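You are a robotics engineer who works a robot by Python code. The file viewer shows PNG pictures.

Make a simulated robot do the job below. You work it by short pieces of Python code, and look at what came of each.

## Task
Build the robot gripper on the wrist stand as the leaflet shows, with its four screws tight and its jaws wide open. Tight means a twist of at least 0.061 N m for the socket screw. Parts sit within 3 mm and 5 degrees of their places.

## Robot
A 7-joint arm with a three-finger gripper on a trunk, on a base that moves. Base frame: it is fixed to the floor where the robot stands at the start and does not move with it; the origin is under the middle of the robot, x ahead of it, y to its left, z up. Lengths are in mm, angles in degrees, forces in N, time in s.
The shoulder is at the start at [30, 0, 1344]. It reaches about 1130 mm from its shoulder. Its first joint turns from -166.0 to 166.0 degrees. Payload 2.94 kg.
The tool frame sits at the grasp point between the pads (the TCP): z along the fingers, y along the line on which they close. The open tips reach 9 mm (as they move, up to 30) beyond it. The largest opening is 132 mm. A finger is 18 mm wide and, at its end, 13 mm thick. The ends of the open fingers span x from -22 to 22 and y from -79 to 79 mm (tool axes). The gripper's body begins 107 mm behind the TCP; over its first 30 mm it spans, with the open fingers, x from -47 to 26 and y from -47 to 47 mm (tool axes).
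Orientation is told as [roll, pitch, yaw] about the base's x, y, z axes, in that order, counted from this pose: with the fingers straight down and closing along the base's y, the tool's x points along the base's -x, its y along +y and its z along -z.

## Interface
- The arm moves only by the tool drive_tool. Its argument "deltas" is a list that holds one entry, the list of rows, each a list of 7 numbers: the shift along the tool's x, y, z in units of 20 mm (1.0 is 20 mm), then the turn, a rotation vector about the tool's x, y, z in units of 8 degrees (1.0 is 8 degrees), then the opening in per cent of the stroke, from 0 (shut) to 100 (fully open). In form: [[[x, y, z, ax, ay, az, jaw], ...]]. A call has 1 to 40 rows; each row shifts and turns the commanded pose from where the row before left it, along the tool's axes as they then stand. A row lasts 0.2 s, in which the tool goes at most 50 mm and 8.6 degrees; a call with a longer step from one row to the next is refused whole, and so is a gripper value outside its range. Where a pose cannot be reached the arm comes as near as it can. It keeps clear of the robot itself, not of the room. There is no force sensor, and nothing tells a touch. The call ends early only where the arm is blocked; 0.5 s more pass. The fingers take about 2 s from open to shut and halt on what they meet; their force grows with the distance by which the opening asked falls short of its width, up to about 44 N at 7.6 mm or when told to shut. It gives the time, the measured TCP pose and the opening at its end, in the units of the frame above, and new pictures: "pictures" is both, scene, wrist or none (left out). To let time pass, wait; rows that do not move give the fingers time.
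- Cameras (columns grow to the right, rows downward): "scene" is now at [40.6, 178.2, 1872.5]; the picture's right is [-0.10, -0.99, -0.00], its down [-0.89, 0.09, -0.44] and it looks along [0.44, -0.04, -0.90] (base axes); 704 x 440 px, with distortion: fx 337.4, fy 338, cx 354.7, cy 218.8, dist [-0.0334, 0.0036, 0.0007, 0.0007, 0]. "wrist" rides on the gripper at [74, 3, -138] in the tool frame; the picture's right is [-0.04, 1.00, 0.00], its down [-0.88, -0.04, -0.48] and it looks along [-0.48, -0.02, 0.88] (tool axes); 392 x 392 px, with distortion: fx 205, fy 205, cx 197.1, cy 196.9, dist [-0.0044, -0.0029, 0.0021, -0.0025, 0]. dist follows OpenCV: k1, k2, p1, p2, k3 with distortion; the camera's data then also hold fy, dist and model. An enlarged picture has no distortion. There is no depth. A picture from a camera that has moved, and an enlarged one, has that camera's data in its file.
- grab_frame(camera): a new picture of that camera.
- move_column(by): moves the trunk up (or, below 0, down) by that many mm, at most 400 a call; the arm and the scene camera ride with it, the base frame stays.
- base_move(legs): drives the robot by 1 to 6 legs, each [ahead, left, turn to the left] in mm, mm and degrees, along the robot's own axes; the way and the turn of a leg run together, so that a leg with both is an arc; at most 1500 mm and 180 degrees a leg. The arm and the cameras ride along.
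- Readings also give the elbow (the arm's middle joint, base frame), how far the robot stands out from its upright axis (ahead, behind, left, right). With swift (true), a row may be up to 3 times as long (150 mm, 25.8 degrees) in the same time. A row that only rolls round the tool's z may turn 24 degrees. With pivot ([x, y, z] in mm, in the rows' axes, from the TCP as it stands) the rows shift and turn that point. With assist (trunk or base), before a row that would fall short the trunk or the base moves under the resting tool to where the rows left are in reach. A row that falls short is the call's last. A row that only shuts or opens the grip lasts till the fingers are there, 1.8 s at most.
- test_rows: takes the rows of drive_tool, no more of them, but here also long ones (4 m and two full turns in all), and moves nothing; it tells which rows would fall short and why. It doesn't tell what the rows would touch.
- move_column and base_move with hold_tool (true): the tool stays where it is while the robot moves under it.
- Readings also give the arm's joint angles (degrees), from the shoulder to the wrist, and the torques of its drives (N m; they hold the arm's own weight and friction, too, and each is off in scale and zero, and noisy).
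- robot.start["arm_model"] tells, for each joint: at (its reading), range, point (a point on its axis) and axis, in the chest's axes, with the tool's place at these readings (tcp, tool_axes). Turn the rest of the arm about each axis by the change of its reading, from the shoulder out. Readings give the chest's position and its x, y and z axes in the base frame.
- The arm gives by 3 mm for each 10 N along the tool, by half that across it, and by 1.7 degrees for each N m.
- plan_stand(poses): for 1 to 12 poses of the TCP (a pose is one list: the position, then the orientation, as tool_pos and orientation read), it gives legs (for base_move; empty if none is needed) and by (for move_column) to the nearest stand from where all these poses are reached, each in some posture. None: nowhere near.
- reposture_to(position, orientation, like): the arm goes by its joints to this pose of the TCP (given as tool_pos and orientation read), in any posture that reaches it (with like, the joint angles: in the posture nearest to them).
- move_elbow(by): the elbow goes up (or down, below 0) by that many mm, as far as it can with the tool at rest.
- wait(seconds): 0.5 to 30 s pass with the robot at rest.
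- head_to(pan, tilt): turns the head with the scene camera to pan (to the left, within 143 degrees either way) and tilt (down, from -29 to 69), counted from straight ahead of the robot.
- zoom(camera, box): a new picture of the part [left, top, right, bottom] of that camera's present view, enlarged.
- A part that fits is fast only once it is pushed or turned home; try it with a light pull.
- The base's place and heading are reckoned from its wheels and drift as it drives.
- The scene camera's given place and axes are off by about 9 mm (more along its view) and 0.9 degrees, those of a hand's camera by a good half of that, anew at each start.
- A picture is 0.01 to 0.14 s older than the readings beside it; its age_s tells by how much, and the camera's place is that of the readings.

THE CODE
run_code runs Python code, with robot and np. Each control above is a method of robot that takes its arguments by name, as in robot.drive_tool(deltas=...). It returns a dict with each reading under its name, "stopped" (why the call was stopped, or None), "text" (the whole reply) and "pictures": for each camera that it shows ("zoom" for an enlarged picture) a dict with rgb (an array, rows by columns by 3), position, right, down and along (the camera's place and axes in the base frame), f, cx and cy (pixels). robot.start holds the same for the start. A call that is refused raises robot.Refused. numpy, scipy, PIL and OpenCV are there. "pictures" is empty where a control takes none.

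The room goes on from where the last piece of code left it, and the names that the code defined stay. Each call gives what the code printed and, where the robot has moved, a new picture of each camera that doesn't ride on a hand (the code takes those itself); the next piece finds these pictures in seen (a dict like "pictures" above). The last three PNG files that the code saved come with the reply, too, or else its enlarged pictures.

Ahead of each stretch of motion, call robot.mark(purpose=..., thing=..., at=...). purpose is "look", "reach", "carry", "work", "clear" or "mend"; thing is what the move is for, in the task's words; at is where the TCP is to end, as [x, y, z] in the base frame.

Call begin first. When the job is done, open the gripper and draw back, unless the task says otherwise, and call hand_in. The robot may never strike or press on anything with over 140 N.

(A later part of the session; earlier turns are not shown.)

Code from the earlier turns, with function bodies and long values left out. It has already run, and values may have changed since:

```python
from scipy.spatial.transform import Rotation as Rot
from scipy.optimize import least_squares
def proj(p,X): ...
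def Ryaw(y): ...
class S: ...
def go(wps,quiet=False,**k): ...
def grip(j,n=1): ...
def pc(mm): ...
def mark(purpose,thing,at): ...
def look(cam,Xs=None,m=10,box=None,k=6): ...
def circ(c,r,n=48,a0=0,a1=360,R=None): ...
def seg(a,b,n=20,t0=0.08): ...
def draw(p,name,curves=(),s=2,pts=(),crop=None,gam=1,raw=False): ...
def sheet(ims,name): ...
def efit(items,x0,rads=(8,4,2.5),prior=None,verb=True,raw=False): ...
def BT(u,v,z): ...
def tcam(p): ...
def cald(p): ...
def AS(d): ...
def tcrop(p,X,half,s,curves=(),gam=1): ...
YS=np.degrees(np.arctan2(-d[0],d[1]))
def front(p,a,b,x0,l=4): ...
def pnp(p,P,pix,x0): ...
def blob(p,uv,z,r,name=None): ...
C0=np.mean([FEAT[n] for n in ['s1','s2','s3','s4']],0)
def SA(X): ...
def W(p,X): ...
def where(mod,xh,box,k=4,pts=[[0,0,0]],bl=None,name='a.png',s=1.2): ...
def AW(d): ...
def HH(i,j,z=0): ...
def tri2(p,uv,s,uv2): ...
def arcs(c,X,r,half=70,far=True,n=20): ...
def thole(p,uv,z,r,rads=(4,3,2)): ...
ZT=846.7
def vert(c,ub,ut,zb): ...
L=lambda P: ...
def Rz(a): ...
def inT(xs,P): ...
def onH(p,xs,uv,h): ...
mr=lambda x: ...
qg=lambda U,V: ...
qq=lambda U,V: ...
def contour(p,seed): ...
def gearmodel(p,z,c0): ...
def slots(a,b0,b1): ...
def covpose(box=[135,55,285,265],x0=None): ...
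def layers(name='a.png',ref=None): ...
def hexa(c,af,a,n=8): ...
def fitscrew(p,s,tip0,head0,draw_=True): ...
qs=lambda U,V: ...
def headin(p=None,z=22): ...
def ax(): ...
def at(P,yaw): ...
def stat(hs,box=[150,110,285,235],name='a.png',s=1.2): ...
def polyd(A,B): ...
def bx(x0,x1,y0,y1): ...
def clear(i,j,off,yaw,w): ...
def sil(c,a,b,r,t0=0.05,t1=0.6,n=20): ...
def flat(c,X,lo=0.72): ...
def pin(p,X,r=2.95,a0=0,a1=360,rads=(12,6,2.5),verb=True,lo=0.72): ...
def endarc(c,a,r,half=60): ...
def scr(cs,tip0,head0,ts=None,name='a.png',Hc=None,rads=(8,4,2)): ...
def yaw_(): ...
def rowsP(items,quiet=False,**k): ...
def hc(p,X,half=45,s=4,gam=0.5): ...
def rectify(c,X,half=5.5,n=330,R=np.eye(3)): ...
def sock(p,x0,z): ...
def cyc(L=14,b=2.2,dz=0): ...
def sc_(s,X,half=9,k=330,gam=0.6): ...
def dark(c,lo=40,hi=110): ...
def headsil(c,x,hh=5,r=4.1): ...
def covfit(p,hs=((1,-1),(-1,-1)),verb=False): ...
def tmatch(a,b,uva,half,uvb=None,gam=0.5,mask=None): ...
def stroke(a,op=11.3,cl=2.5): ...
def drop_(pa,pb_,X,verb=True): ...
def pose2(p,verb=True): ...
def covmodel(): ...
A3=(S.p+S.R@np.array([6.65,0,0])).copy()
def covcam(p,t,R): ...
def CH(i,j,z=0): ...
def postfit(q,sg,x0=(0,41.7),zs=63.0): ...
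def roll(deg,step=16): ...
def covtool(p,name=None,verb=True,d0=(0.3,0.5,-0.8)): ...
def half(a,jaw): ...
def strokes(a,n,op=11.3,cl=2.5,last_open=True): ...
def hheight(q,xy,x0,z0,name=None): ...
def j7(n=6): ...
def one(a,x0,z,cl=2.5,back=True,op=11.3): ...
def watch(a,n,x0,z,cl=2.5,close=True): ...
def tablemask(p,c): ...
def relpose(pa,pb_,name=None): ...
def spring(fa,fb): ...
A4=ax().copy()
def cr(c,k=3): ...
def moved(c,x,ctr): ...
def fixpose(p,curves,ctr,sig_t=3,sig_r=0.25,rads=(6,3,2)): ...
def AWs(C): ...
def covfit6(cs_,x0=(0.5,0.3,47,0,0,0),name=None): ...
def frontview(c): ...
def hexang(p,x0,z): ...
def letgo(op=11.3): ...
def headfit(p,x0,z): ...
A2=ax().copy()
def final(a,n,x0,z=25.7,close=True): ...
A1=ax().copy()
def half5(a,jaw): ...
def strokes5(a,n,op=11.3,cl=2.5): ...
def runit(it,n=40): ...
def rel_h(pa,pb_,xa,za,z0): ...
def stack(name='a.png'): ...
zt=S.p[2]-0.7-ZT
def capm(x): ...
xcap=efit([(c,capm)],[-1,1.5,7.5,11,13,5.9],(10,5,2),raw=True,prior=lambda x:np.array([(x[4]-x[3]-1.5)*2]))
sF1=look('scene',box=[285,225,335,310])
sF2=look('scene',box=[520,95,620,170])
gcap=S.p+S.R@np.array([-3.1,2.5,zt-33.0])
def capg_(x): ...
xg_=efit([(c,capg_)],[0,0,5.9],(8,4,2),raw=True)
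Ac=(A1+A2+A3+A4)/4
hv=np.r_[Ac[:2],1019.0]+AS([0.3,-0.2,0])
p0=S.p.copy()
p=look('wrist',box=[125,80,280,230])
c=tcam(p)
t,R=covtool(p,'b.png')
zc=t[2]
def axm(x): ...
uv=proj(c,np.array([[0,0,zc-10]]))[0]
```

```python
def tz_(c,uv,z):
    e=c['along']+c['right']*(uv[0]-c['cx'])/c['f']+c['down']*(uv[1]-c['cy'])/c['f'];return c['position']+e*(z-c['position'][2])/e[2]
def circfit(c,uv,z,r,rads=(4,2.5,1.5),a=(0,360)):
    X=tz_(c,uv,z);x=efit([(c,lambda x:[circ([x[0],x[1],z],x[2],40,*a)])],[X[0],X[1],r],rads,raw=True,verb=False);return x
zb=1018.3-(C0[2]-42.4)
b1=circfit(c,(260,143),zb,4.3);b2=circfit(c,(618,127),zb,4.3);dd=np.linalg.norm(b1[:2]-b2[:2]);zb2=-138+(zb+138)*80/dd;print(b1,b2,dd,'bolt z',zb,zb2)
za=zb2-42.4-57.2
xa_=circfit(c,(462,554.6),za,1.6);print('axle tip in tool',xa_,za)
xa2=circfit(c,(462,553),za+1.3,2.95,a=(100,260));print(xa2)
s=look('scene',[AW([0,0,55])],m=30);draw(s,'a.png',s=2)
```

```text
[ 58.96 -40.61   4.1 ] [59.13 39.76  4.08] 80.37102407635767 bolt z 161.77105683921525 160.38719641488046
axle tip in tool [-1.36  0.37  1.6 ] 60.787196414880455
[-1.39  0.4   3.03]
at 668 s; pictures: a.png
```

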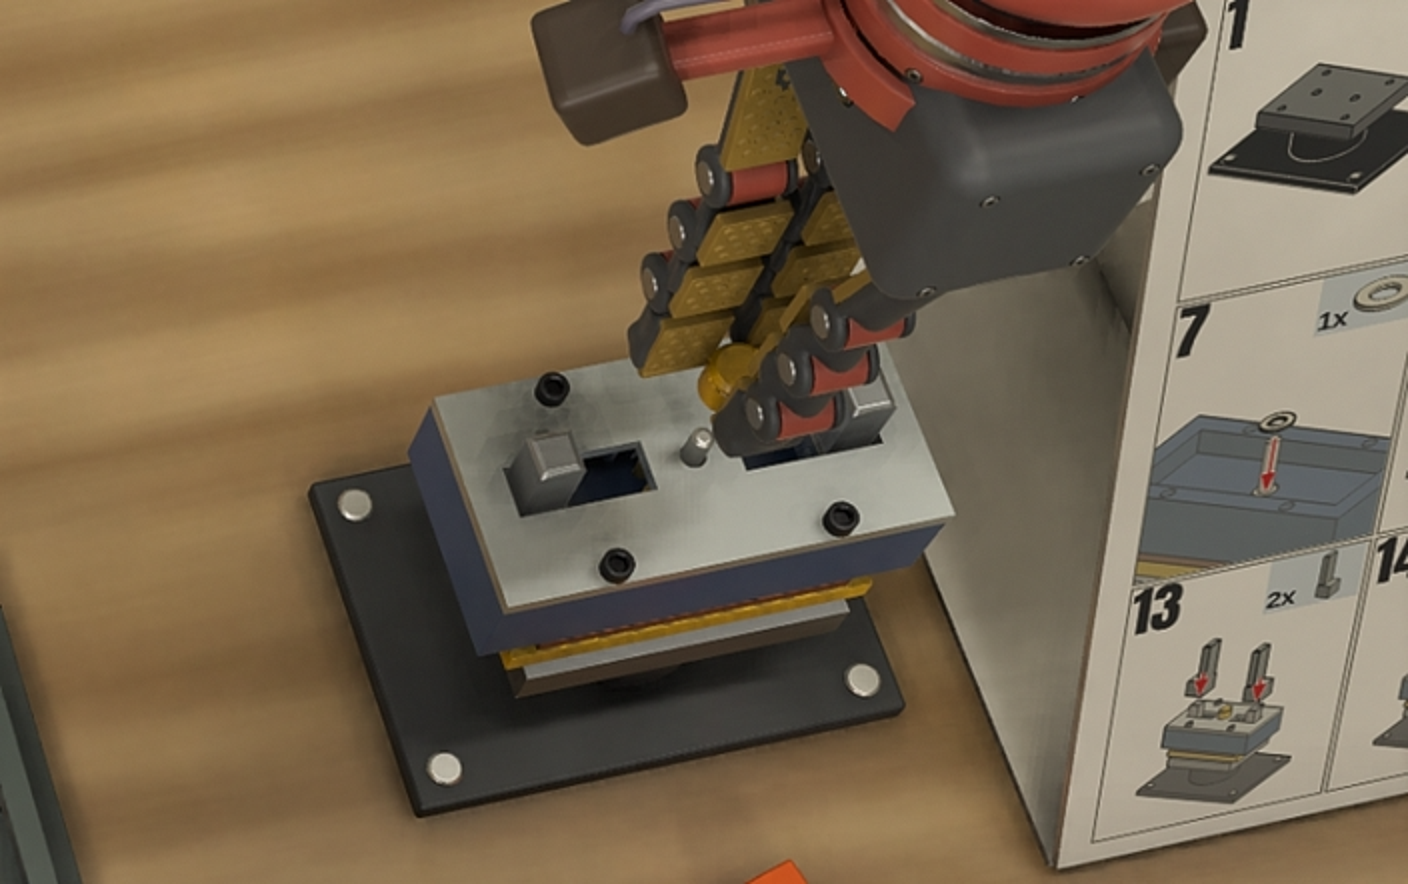

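```python
p0=S.p+S.R@np.array([-1.5,0,0]);zc0=S.p[2]
go([(p0+[0,0,-20],None,None,8),(p0+[0,0,-33.5],None,None,3)],blend=1)
p=look('wrist',box=[168,140,233,205]);c=tcam(p);xg2=efit([(c,capg_)],[0.2,0.35,5.86],(6,3,2),raw=True)
s=look('scene',[AW([0,0,55])],m=30)
uv=proj(cald(s),np.array([AW([0,0,55])]))[0]
sheet([draw(p,None,s=1.5),draw(s,None,s=4,crop=[int(uv[0]-80),int(uv[1]-80),int(uv[0]+80),int(uv[1]+67)])],'a.png')
```

```text
t 670.3 pos [ 442.7 -159.8  984.8] d [ 0.63  0.8  -0.7 ] ori [0.1, -0.3, -83.1] cmd [  0.    0.  -83.2] w 14.1 stop None 
  J [21.2, 14.7, 46.3, 101.4, -0.4, 17.2, 62.3] T [-0.67, -22.32, -19.04, -6.18, 0.03, -0.22, 0.01]
fit [0.22 0.38 5.83] n 35 med px 0.18
at 670 s; pictures: scene, a.png
```

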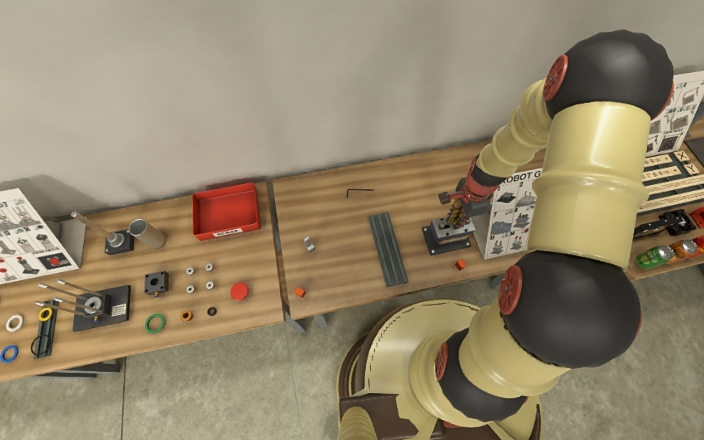

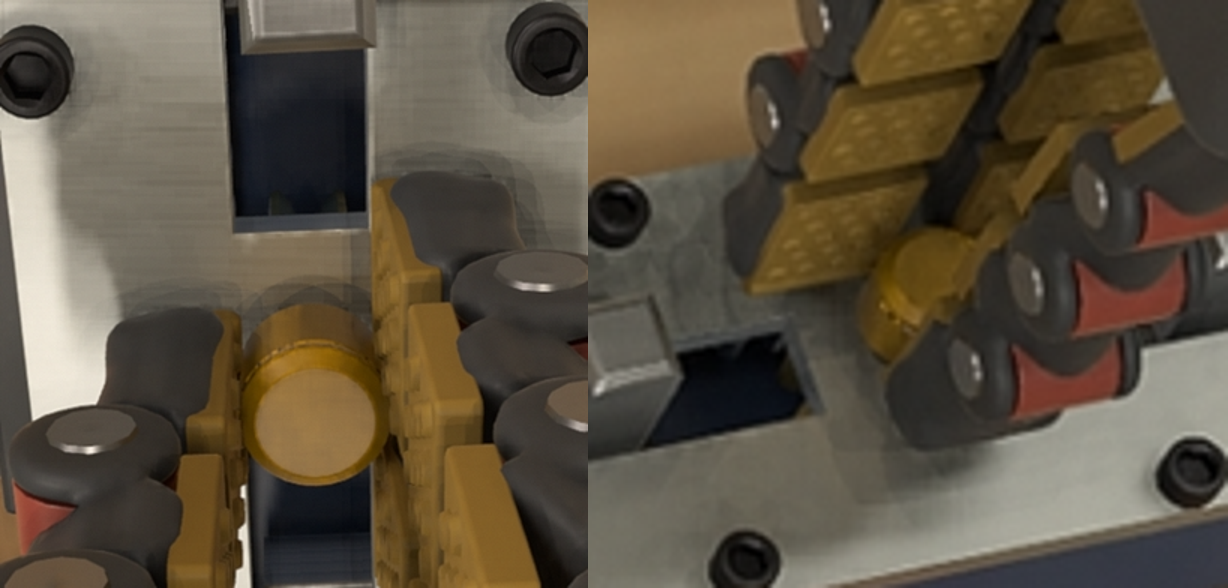

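```python
mark('work','cap',S.p-[0,0,6])
def hz(ref,refpts,z0):
    """height change of the hand from the spacing of two fixed marks in the wrist picture"""
    q=look('wrist',box=[168,140,233,205]);u=[tmatch(ref,q,pt,18,uvb=g) for pt,g in zip(refpts,hz.last)];hz.last=u
    return q,u
ref=look('wrist',box=[150,120,250,205]);draw(ref,'a.png',s=1.5)
def scale(ref,q,ptA,ptB,gA,gB,half=30):
    a=tmatch(ref,q,ptA,half,uvb=gA);b=tmatch(ref,q,ptB,half,uvb=gB);return a,b
c=tcam(ref);zh=71.2-33.5-5
PA=proj(c,np.array([[31.2,-25.7,zh]]))[0];PB=proj(c,np.array([[31.2,24.9,zh]]))[0];gA,gB=PA.copy(),PB.copy()
def prog():
    global gA,gB
    q=look('wrist',box=[150,120,250,205]);a=tmatch(ref,q,PA,30,uvb=gA+[-2,2]);b=tmatch(ref,q,PB,30,uvb=gB+[2,2]);gA,gB=a,b
    A_=tz_(c,a,zh);B_=tz_(c,b,zh);A0_=tz_(c,PA,zh);B0_=tz_(c,PB,zh);k=np.linalg.norm(A_-B_)/np.linalg.norm(A0_-B0_)
    x=efit([(tcam(q),capg_)],[0.2,0.35,5.86],(6,3,2),raw=True,verb=False)
    print('cmd down %.1f  seen down %.2f  read z %.1f  cap x %.2f  T'%(985.5-S.p[2],(zh+138)*(1-1/k),S.pm[2],x[0]),S.r['joint torques']);return q
for dz in (3,2,2,2):
    go([(S.p-[0,0,dz],None,None,1.5)],quiet=True);q=prog()
    if S.r['joint torques'][1]>-18: break
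draw(q,'a.png',s=1.5)
```

```text
cmd down 3.0  seen down 3.18  read z 981.7  cap x 0.21  T [-0.51, -22.03, -18.8, -6.1, 0.09, -0.15, 0.03]
cmd down 5.0  seen down 5.14  read z 979.3  cap x 0.21  T [-0.71, -22.62, -18.85, -5.7, -0.03, -0.21, 0.05]
cmd down 7.0  seen down 6.49  read z 978.7  cap x 0.21  T [-0.45, -21.79, -17.89, -5.15, 0.1, -0.23, -0.06]
cmd down 9.0  seen down 6.94  read z 978.4  cap x 0.21  T [-0.66, -19.26, -16.62, -5.03, 0.11, -0.13, 0.02]
at 673 s; pictures: scene, a.png
```

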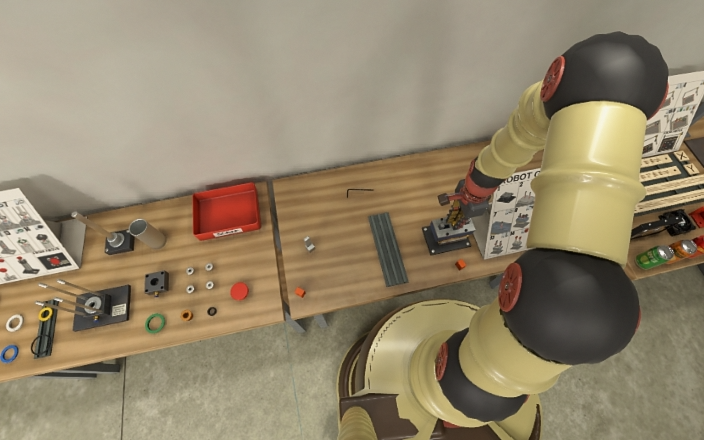

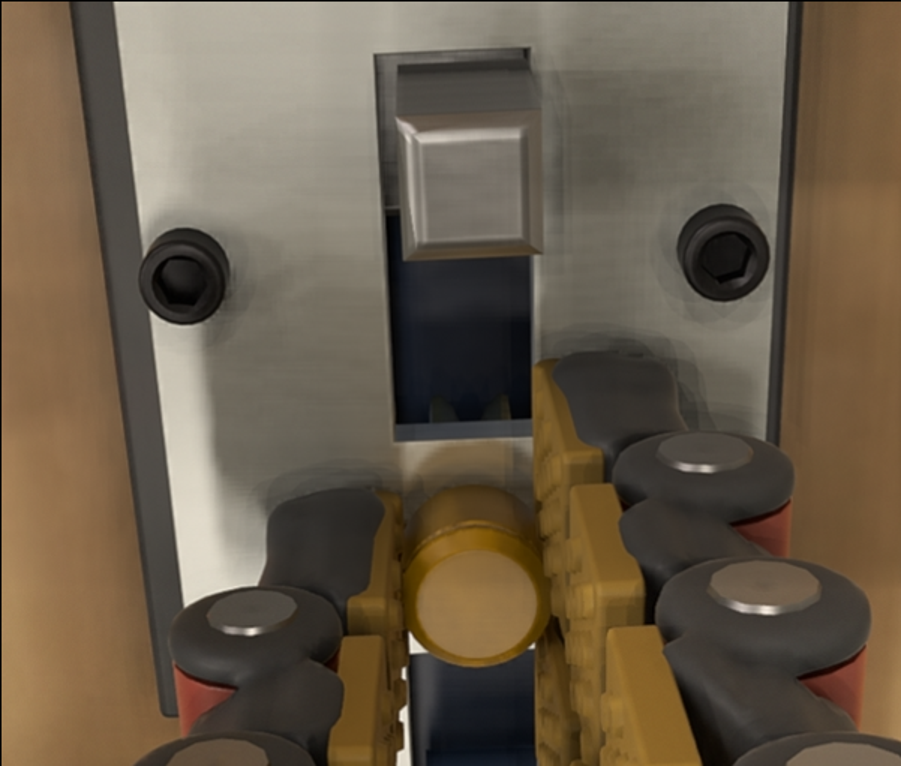

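```python
go([(S.p-[0,0,3],None,None,1.5)],quiet=True);q=prog()
go([(S.p+[0,0,7.5],None,None,2.5)],quiet=True);q=prog()
draw(q,'a.png',s=1.5)
```

```text
cmd down 12.0  seen down 6.60  read z 978.4  cap x 0.21  T [-1.22, -16.08, -14.53, -4.89, -0.06, -0.71, 0.07]
cmd down 4.5  seen down 4.74  read z 979.7  cap x 0.21  T [-0.76, -22.18, -19.05, -5.92, -0.08, -0.02, 0.03]
at 676 s; pictures: scene, a.png
```

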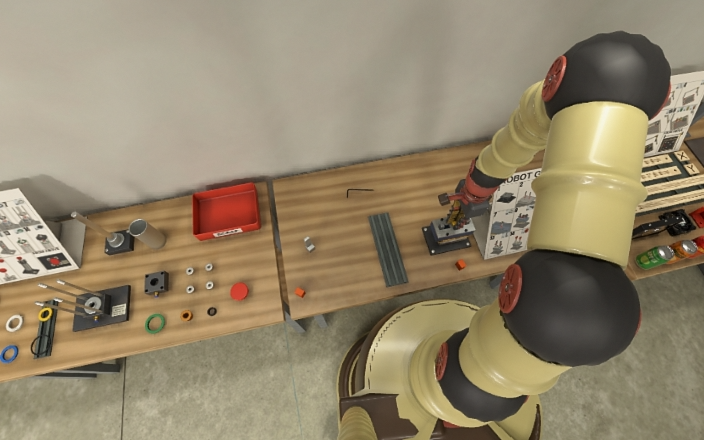

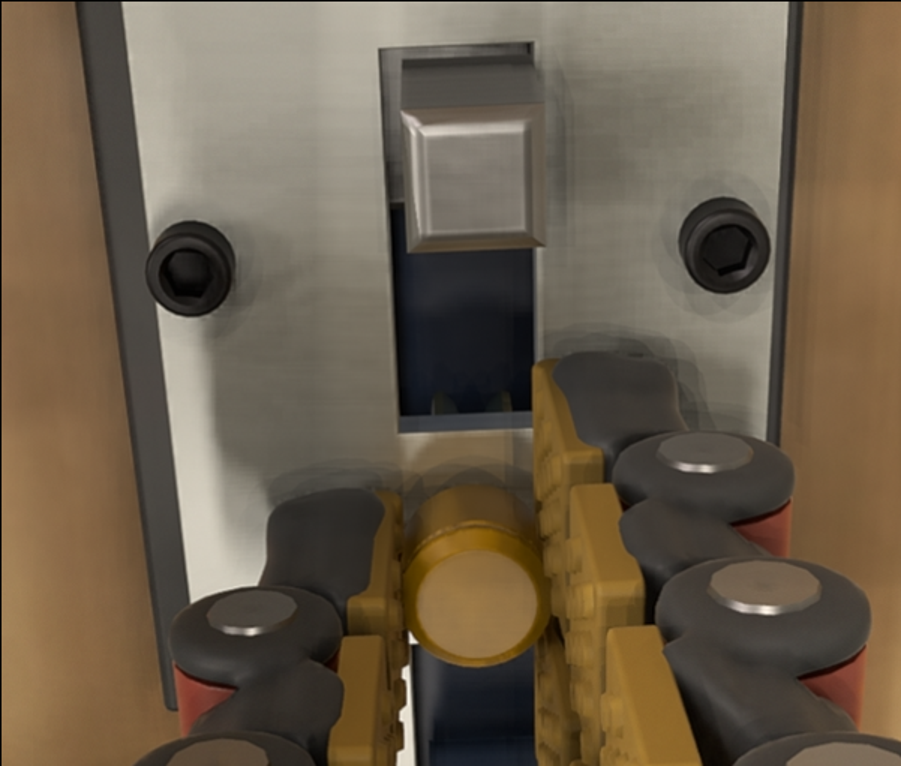

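```python
go([(S.p-[0,0,2.7],None,None,1.5)],quiet=True);q=prog()
mark('clear','cap',S.p+[0,0,45])
grip(pc(22))
cF=cald(sF1)
draw(cF,'a.png',s=7,crop=[300,55,410,185],raw=True)
print(S.r['stands out'])
```

```text
cmd down 7.2  seen down 5.94  read z 979.7  cap x 0.20  T [-0.28, -20.18, -17.95, -5.59, 0.06, -0.24, 0.04]
t 677.2 pos [ 443.7 -158.9  978.2] d [ 1.63  1.7  -0.1 ] ori [0.1, -0.3, -83.1] cmd [  0.    0.  -83.2] w 21.6 stop None 
  J [21.2, 15.5, 46.7, 100.9, -0.3, 16.6, 62.1] T [-0.33, -22.45, -18.37, -5.56, 0.04, -0.18, 0.0]
[503.0, 298.0, 272.0, 270.0]
at 677 s; pictures: scene, a.png
```

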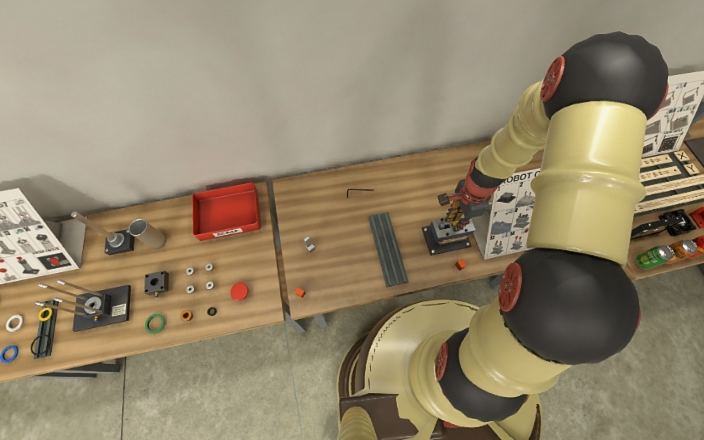

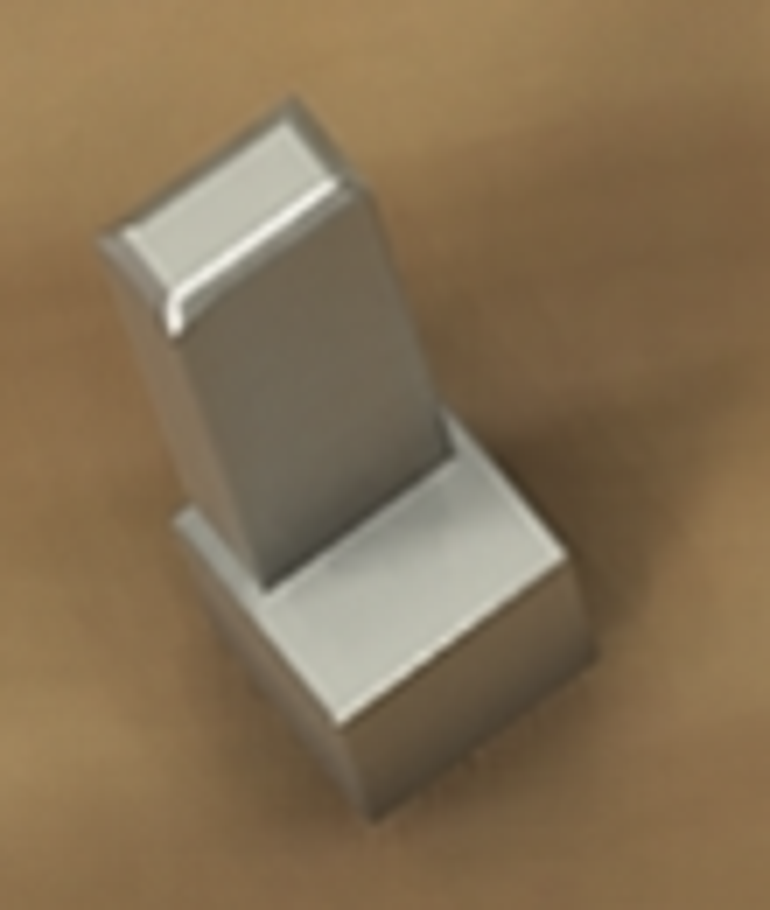

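```python
def fpts(x,d):
    """x: block centre x,y, heading of the block's free side; d: a,b,h,t,wb,H"""
    a,b,h,t,wb,H=d;e=np.array([np.cos(np.radians(x[2])),np.sin(np.radians(x[2])),0]);l=np.array([-e[1],e[0],0]);o=np.array([x[0],x[1],ZT]);k=np.array([0,0,1.])
    P=lambda i,j,z:o+i*e+j*l+z*k
    return P
pix=np.array([(340,722),(568,552),(172,520),(372,825),(600,655),(265,598),(457,458),(175,335),(370,185),(97,240),(295,92)])/7+[300,55]-0.43
def fm(x):
    d=x[3:];a,b,h,t,wb,H=d;P=fpts(x,d)
    return np.array([P(a/2,-b/2,h),P(a/2,b/2,h),P(-a/2,-b/2,h),P(a/2,-b/2,0),P(a/2,b/2,0),P(-a/2+t,-wb/2,h),P(-a/2+t,wb/2,h),P(-a/2+t,-wb/2,H),P(-a/2+t,wb/2,H),P(-a/2,-wb/2,H),P(-a/2,wb/2,H)])
r=least_squares(lambda x:(proj(cF,fm(x))-pix).ravel(),[449,290,210,22,22,20,10,18,65]);print(r.x,np.abs(r.fun).max());F1=r.x
```

```text
[443.41 290.75 214.29  21.23  21.7   22.6    9.59  17.96  76.83] 0.31848554957070974
at 677 s; pictures: none, as the robot has not moved
```

```python
e1=np.array([np.cos(np.radians(F1[2])),np.sin(np.radians(F1[2])),0])
bl1=np.r_[F1[:2],0]-e1*5.8;yw1=F1[2]-270
gF1=np.r_[bl1[:2],935.5];hv=gF1+[0,0,38];p0=S.p.copy()
mark('reach','finger',gF1)
go([(p0+[0,0,32],None,None,16),(hv+[0,-40,30],yw1,pc(30),48),(hv,None,None,16)],blend=25)
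pF=look('wrist',[np.r_[bl1[:2],ZT+80],np.r_[F1[:2],ZT]],m=22)
draw(pF,'a.png',[fm(F1)],s=2)
sF2=look('scene',box=[490,100,620,170]);draw(sF2,'b.png',s=1.6)
sC=look('scene',[AW([0,0,40])],m=70);draw(sC,'c.png',s=1.6)
```

```text
t 681.3 pos [450.  295.8 970.6] d [ 1.8   1.78 -2.9 ] ori [0.1, -0.2, -55.7] cmd [  0.     0.   -55.71] w 30.0 stop None 
  J [-35.2, 22.9, 43.1, 91.3, -0.4, 22.3, 91.3] T [-0.5, -26.21, -20.42, -6.74, 0.07, -0.16, 0.04]
at 681 s; pictures: scene, a.png, b.png, c.png
```

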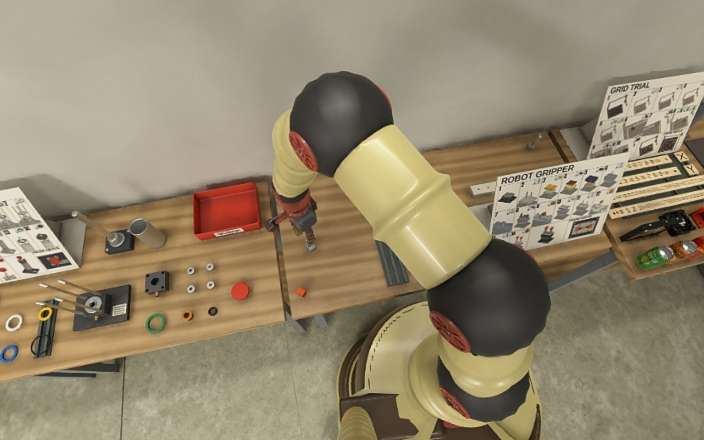

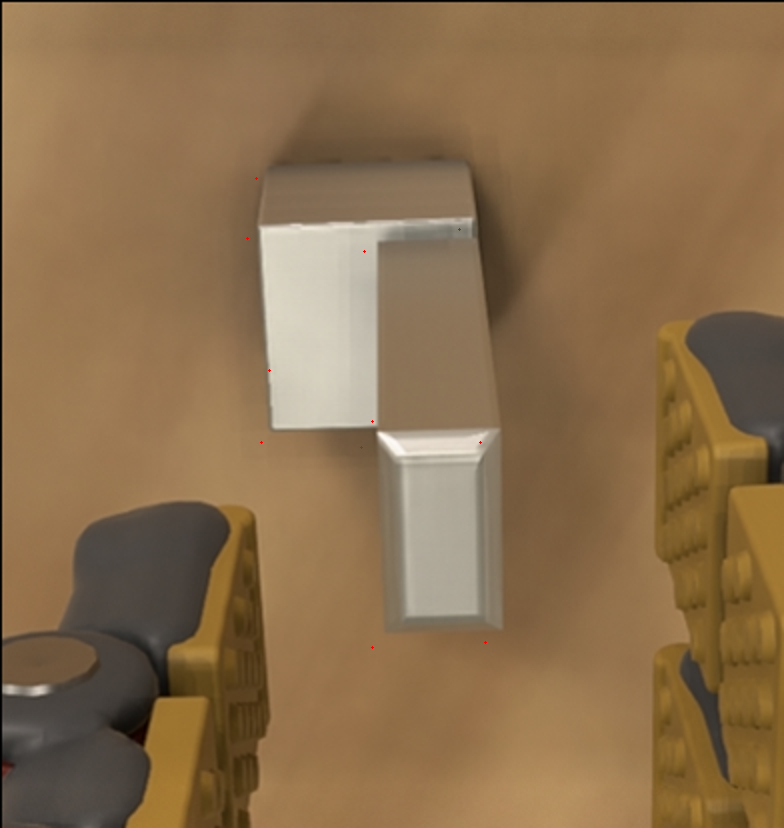

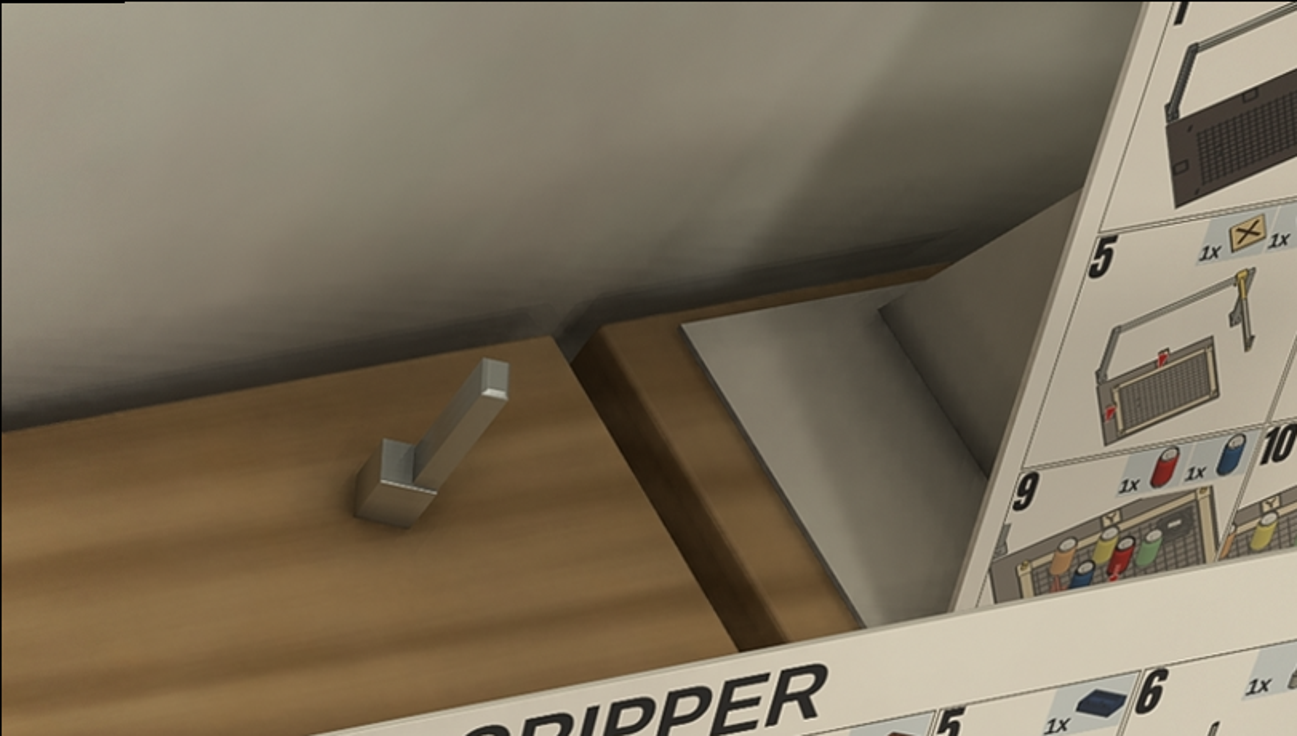

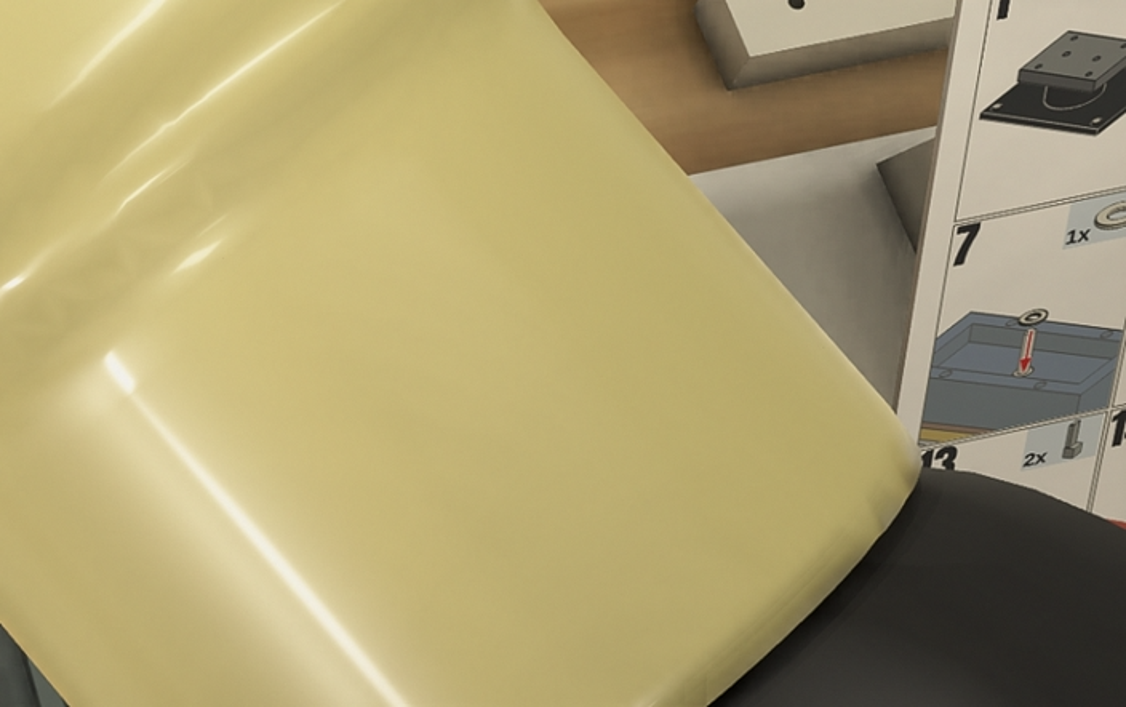

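```python
def fT(x,d):
    """finger in tool frame: x = block bottom centre (3), heading of the free side in tool xy, tilts"""
    a,b,h,t,wb,H=d;Rr=Rot.from_rotvec([x[4],x[5],0],degrees=True).as_matrix()@Rot.from_rotvec([0,0,x[3]],degrees=True).as_matrix()
    e=Rr[:,0];l=Rr[:,1];k=-Rr[:,2];o=np.array(x[:3]);return lambda i,j,z:o+i*e+j*l+z*k
cT=tcam(pF);ztF=S.p[2]-1.3-ZT
pix=np.array([(260,226),(474,218),(273,429),(268,167),(468,161),(377,242),(477,238),(378,431),(499,428),(385,632),(503,629)])/2-0.25
def fm2(x):
    d=x[3:];a,b,h,t,wb,H=d;P=fT([x[0],x[1],ztF,x[2],0,0],d)
    return np.array([P(a/2,b/2,h),P(-a/2,b/2,h),P(a/2,-b/2,h),P(a/2,b/2,0),P(-a/2,b/2,0),P(-a/2+t,wb/2,h),P(-a/2,wb/2,h),P(-a/2+t,wb/2,H),P(-a/2,wb/2,H),P(-a/2+t,-wb/2,H),P(-a/2,-wb/2,H)])
pixS=np.array([(340,722),(568,552),(172,520),(372,825),(600,655),(265,598),(457,458),(175,335),(370,185),(97,240),(295,92)])/7+[300,55]-0.43
r=least_squares(lambda x:np.r_[(proj(cT,fm2(x[:9]))-pix).ravel(),(proj(cF,fm(np.r_[x[9:],x[3:9]]))-pixS).ravel()],[0,-5,-90,22,22,22,10,18,77,443,290,214]);print(r.x,np.abs(r.fun).max());xf1=r.x
lf=look('scene',box=[490,160,630,255]);draw(lf,'a.png',s=1.8)
```

```text
[ -1.43  -6.82 -89.54  21.64  21.74  22.67   9.91  17.98  77.14 443.4  290.76 214.36] 0.7090798888759764
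at 681 s; pictures: a.png
```

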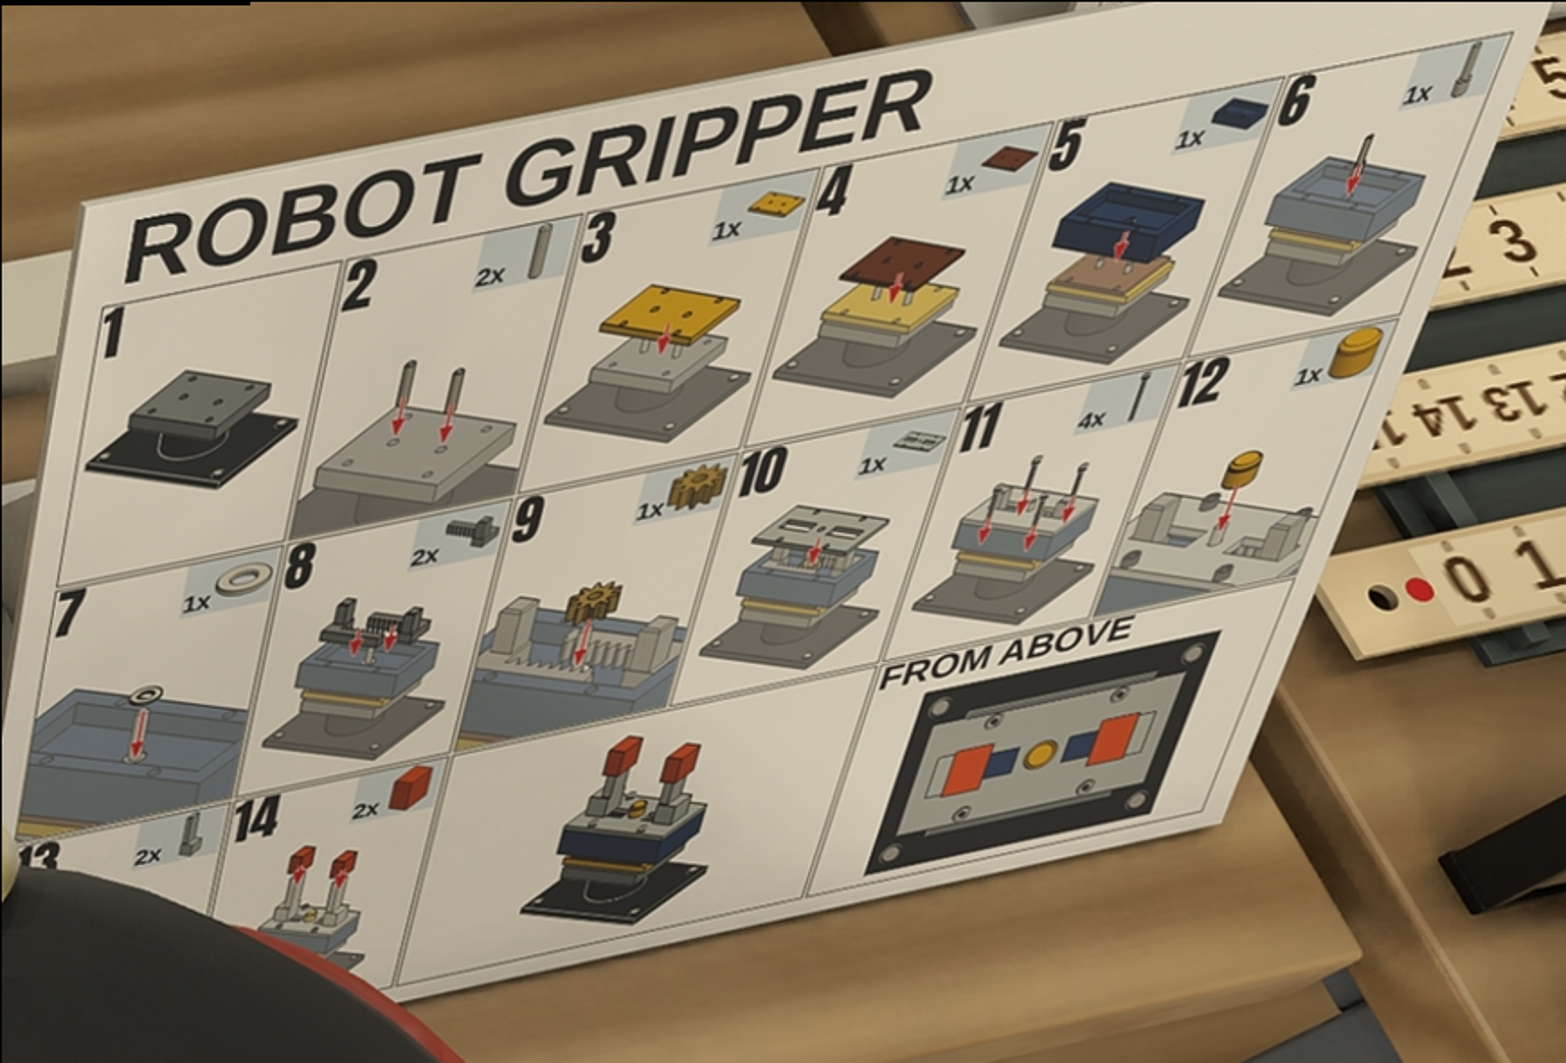

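```python
FD=xf1[3:9].copy();print(FD)
gF1=S.p+S.R@np.array([-1.43,-0.95,38]);yw1=yw1-0.46
go([(gF1+[0,0,22],yw1,pc(22),12),(gF1,None,None,8)],quiet=True,blend=5)
grip(pc(2.3))
pF=look('wrist',box=[160,115,235,215]);cT=tcam(pF)
def fedges(x,d=None,sg=None):
    """edges of the held finger that the wrist camera sees (its +x side)"""
    a,b,h,t,wb,H=FD if d is None else d;P=fT(x,[a,b,h,t,wb,H]);s=1 if P(0,1,0)[0]>P(0,-1,0)[0] else -1
    return [seg(P(a/2,s*b/2,h),P(-a/2,s*b/2,h),14),seg(P(a/2,s*b/2,0),P(-a/2,s*b/2,0),14),seg(P(a/2,s*b/2,0),P(a/2,s*b/2,h),8),seg(P(-a/2,s*b/2,0),P(-a/2,s*b/2,h),8),
            seg(P(a/2,s*b/2,h),P(a/2,0,h),8),seg(P(-a/2+t,s*wb/2,h),P(-a/2+t,s*wb/2,H-25),14),seg(P(-a/2,s*wb/2,h),P(-a/2,s*wb/2,H-25),14),seg(P(-a/2+t,s*wb/2,h),P(-a/2,s*wb/2,h),8),
            seg(P(-a/2+t,s*wb/2,H),P(-a/2,s*wb/2,H),8,.2),seg(P(-a/2+t,-s*wb/2,H),P(-a/2,-s*wb/2,H),8,.2)]
zb=S.p[2]-1.3-ZT
xh1=efit([(cT,fedges)],[0,-5.87,zb,-90,0,0],(8,4,2),raw=True,prior=lambda x:np.array([(x[2]-zb)*2,(x[3]+90)*1,x[4]*2,x[5]*2]))
draw(cT,'a.png',fedges(xh1),s=1.6,raw=True)
```

```text
[21.64 21.74 22.67  9.91 17.98 77.14]
t 684.2 pos [447.8 293.3 934.1] d [-0.42  1.   -1.4 ] ori [-0.2, -0.2, -56.2] cmd [  0.     0.   -56.17] w 9.9 stop None 
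  J [-35.0, 27.0, 44.4, 88.8, -0.5, 19.6, 91.7] T [-0.91, -26.8, -20.27, -6.44, -0.05, -0.1, 0.08]
fit [  1.51  -5.35  83.83 -89.86  -0.62   0.11] n 100 med px 0.22
at 684 s; pictures: scene, a.png
```

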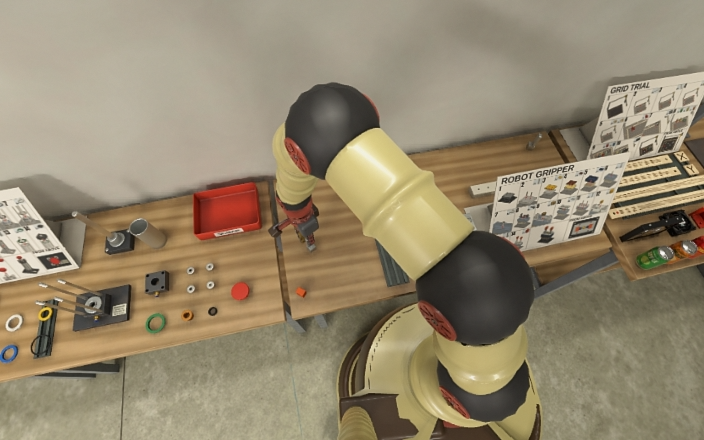

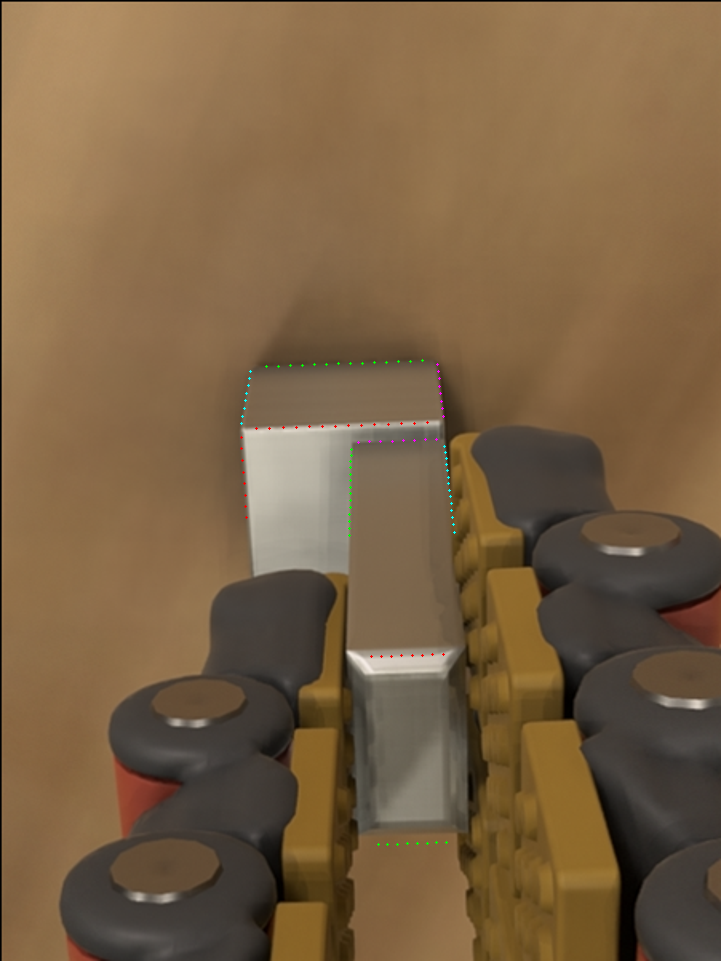

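```python
for zz in (zb-1,zb,zb+1):
    xh1=efit([(cT,fedges)],[0.2,-5.5,zz,-90,0,0],(5,3,1.5),raw=True,prior=lambda x:np.array([(x[2]-zz)*30,(x[3]+90)*1,x[4]*2,x[5]*2]))
xh1=efit([(cT,fedges)],[0.2,-5.5,zb,-90,0,0],(5,3,1.5),raw=True,prior=lambda x:np.array([(x[2]-zb)*2,(x[3]+90)*1,x[4]*2,x[5]*2]))
draw(cT,'a.png',fedges(xh1),s=1.6,raw=True)
```

```text
fit [  0.69  -5.25  86.5  -90.02  -0.72  -0.05] n 107 med px 0.19
fit [  0.38  -5.32  87.5  -89.68  -0.71   0.06] n 103 med px 0.30
fit [  0.1   -5.42  88.5  -89.66  -0.59   0.18] n 100 med px 0.37
fit [  0.69  -5.25  86.51 -90.01  -0.72  -0.05] n 107 med px 0.20
at 684 s; pictures: a.png
```

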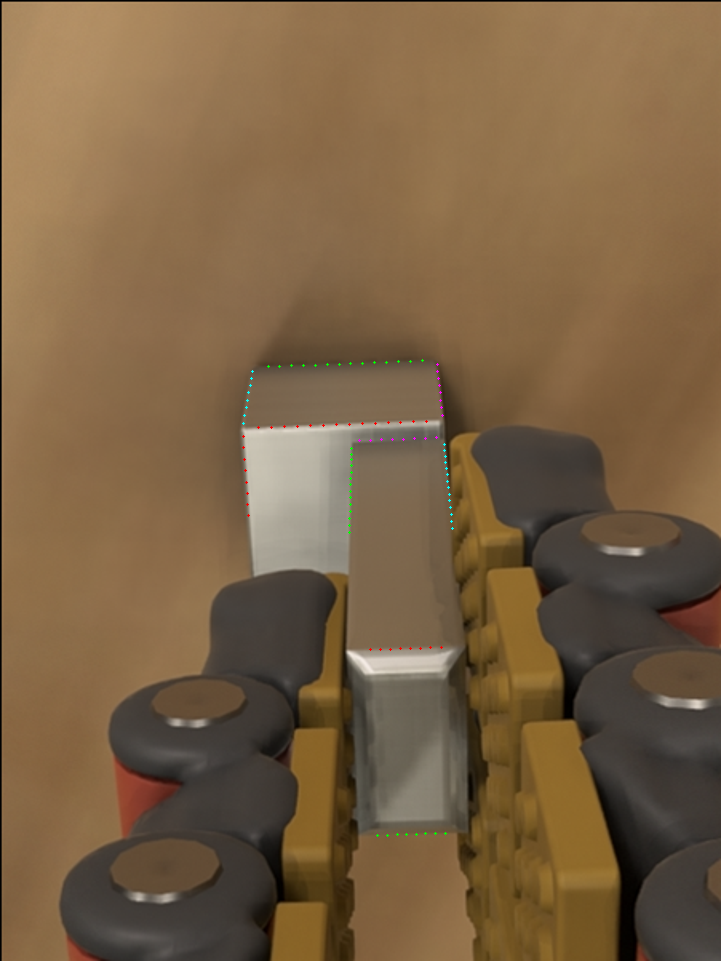

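```python
ywL=YS-180;PL_=AW([1.5,41.5,64.6])
hv=PL_+np.array([0,0,112.5])-Ryaw(ywL)@np.array([0.7,-5.25,0])+AS([0,-1.0,0]);p0=S.p.copy()
mark('carry','finger',hv-[0,0,42])
go([(p0+[0,0,25],None,None,14),(p0+[0,-40,120],-75,None,35),(hv+[0,25,16],ywL,None,35),(hv,None,None,10)],blend=25,w=8.4)
pG=look('wrist',box=[130,70,290,215]);cT=tcam(pG)
xh=efit([(cT,fedges)],xh1,(5,3,1.5),raw=True,prior=lambda x:np.array([(x[2]-86.5)*10,(x[3]+90)*1,x[4]*1,x[5]*1]))
draw(cT,'a.png',fedges(xh),s=1.2,raw=True)
sG=look('scene',[AW([-45,75,-45]),AW([-45,-75,-45]),AW([45,75,-45]),AW([35,70,150]),AW([35,-70,150])],m=8);draw(sG,'b.png',s=1.5)
```

```text
t 689.5 pos [ 437.9 -122.  1074.8] d [ 0.58  0.67 -1.23] ori [0.2, -0.1, -173.3] cmd [   0.      0.   -173.04] w 9.9 stop None 
  J [16.7, 3.5, 42.3, 108.2, -0.1, 25.9, 156.7] T [-1.08, -19.07, -19.23, -8.15, -0.04, -0.17, 0.03]
fit [  0.69  -5.45  86.5  -89.9   -0.58  -0.02] n 84 med px 0.14
at 690 s; pictures: scene, a.png, b.png
```

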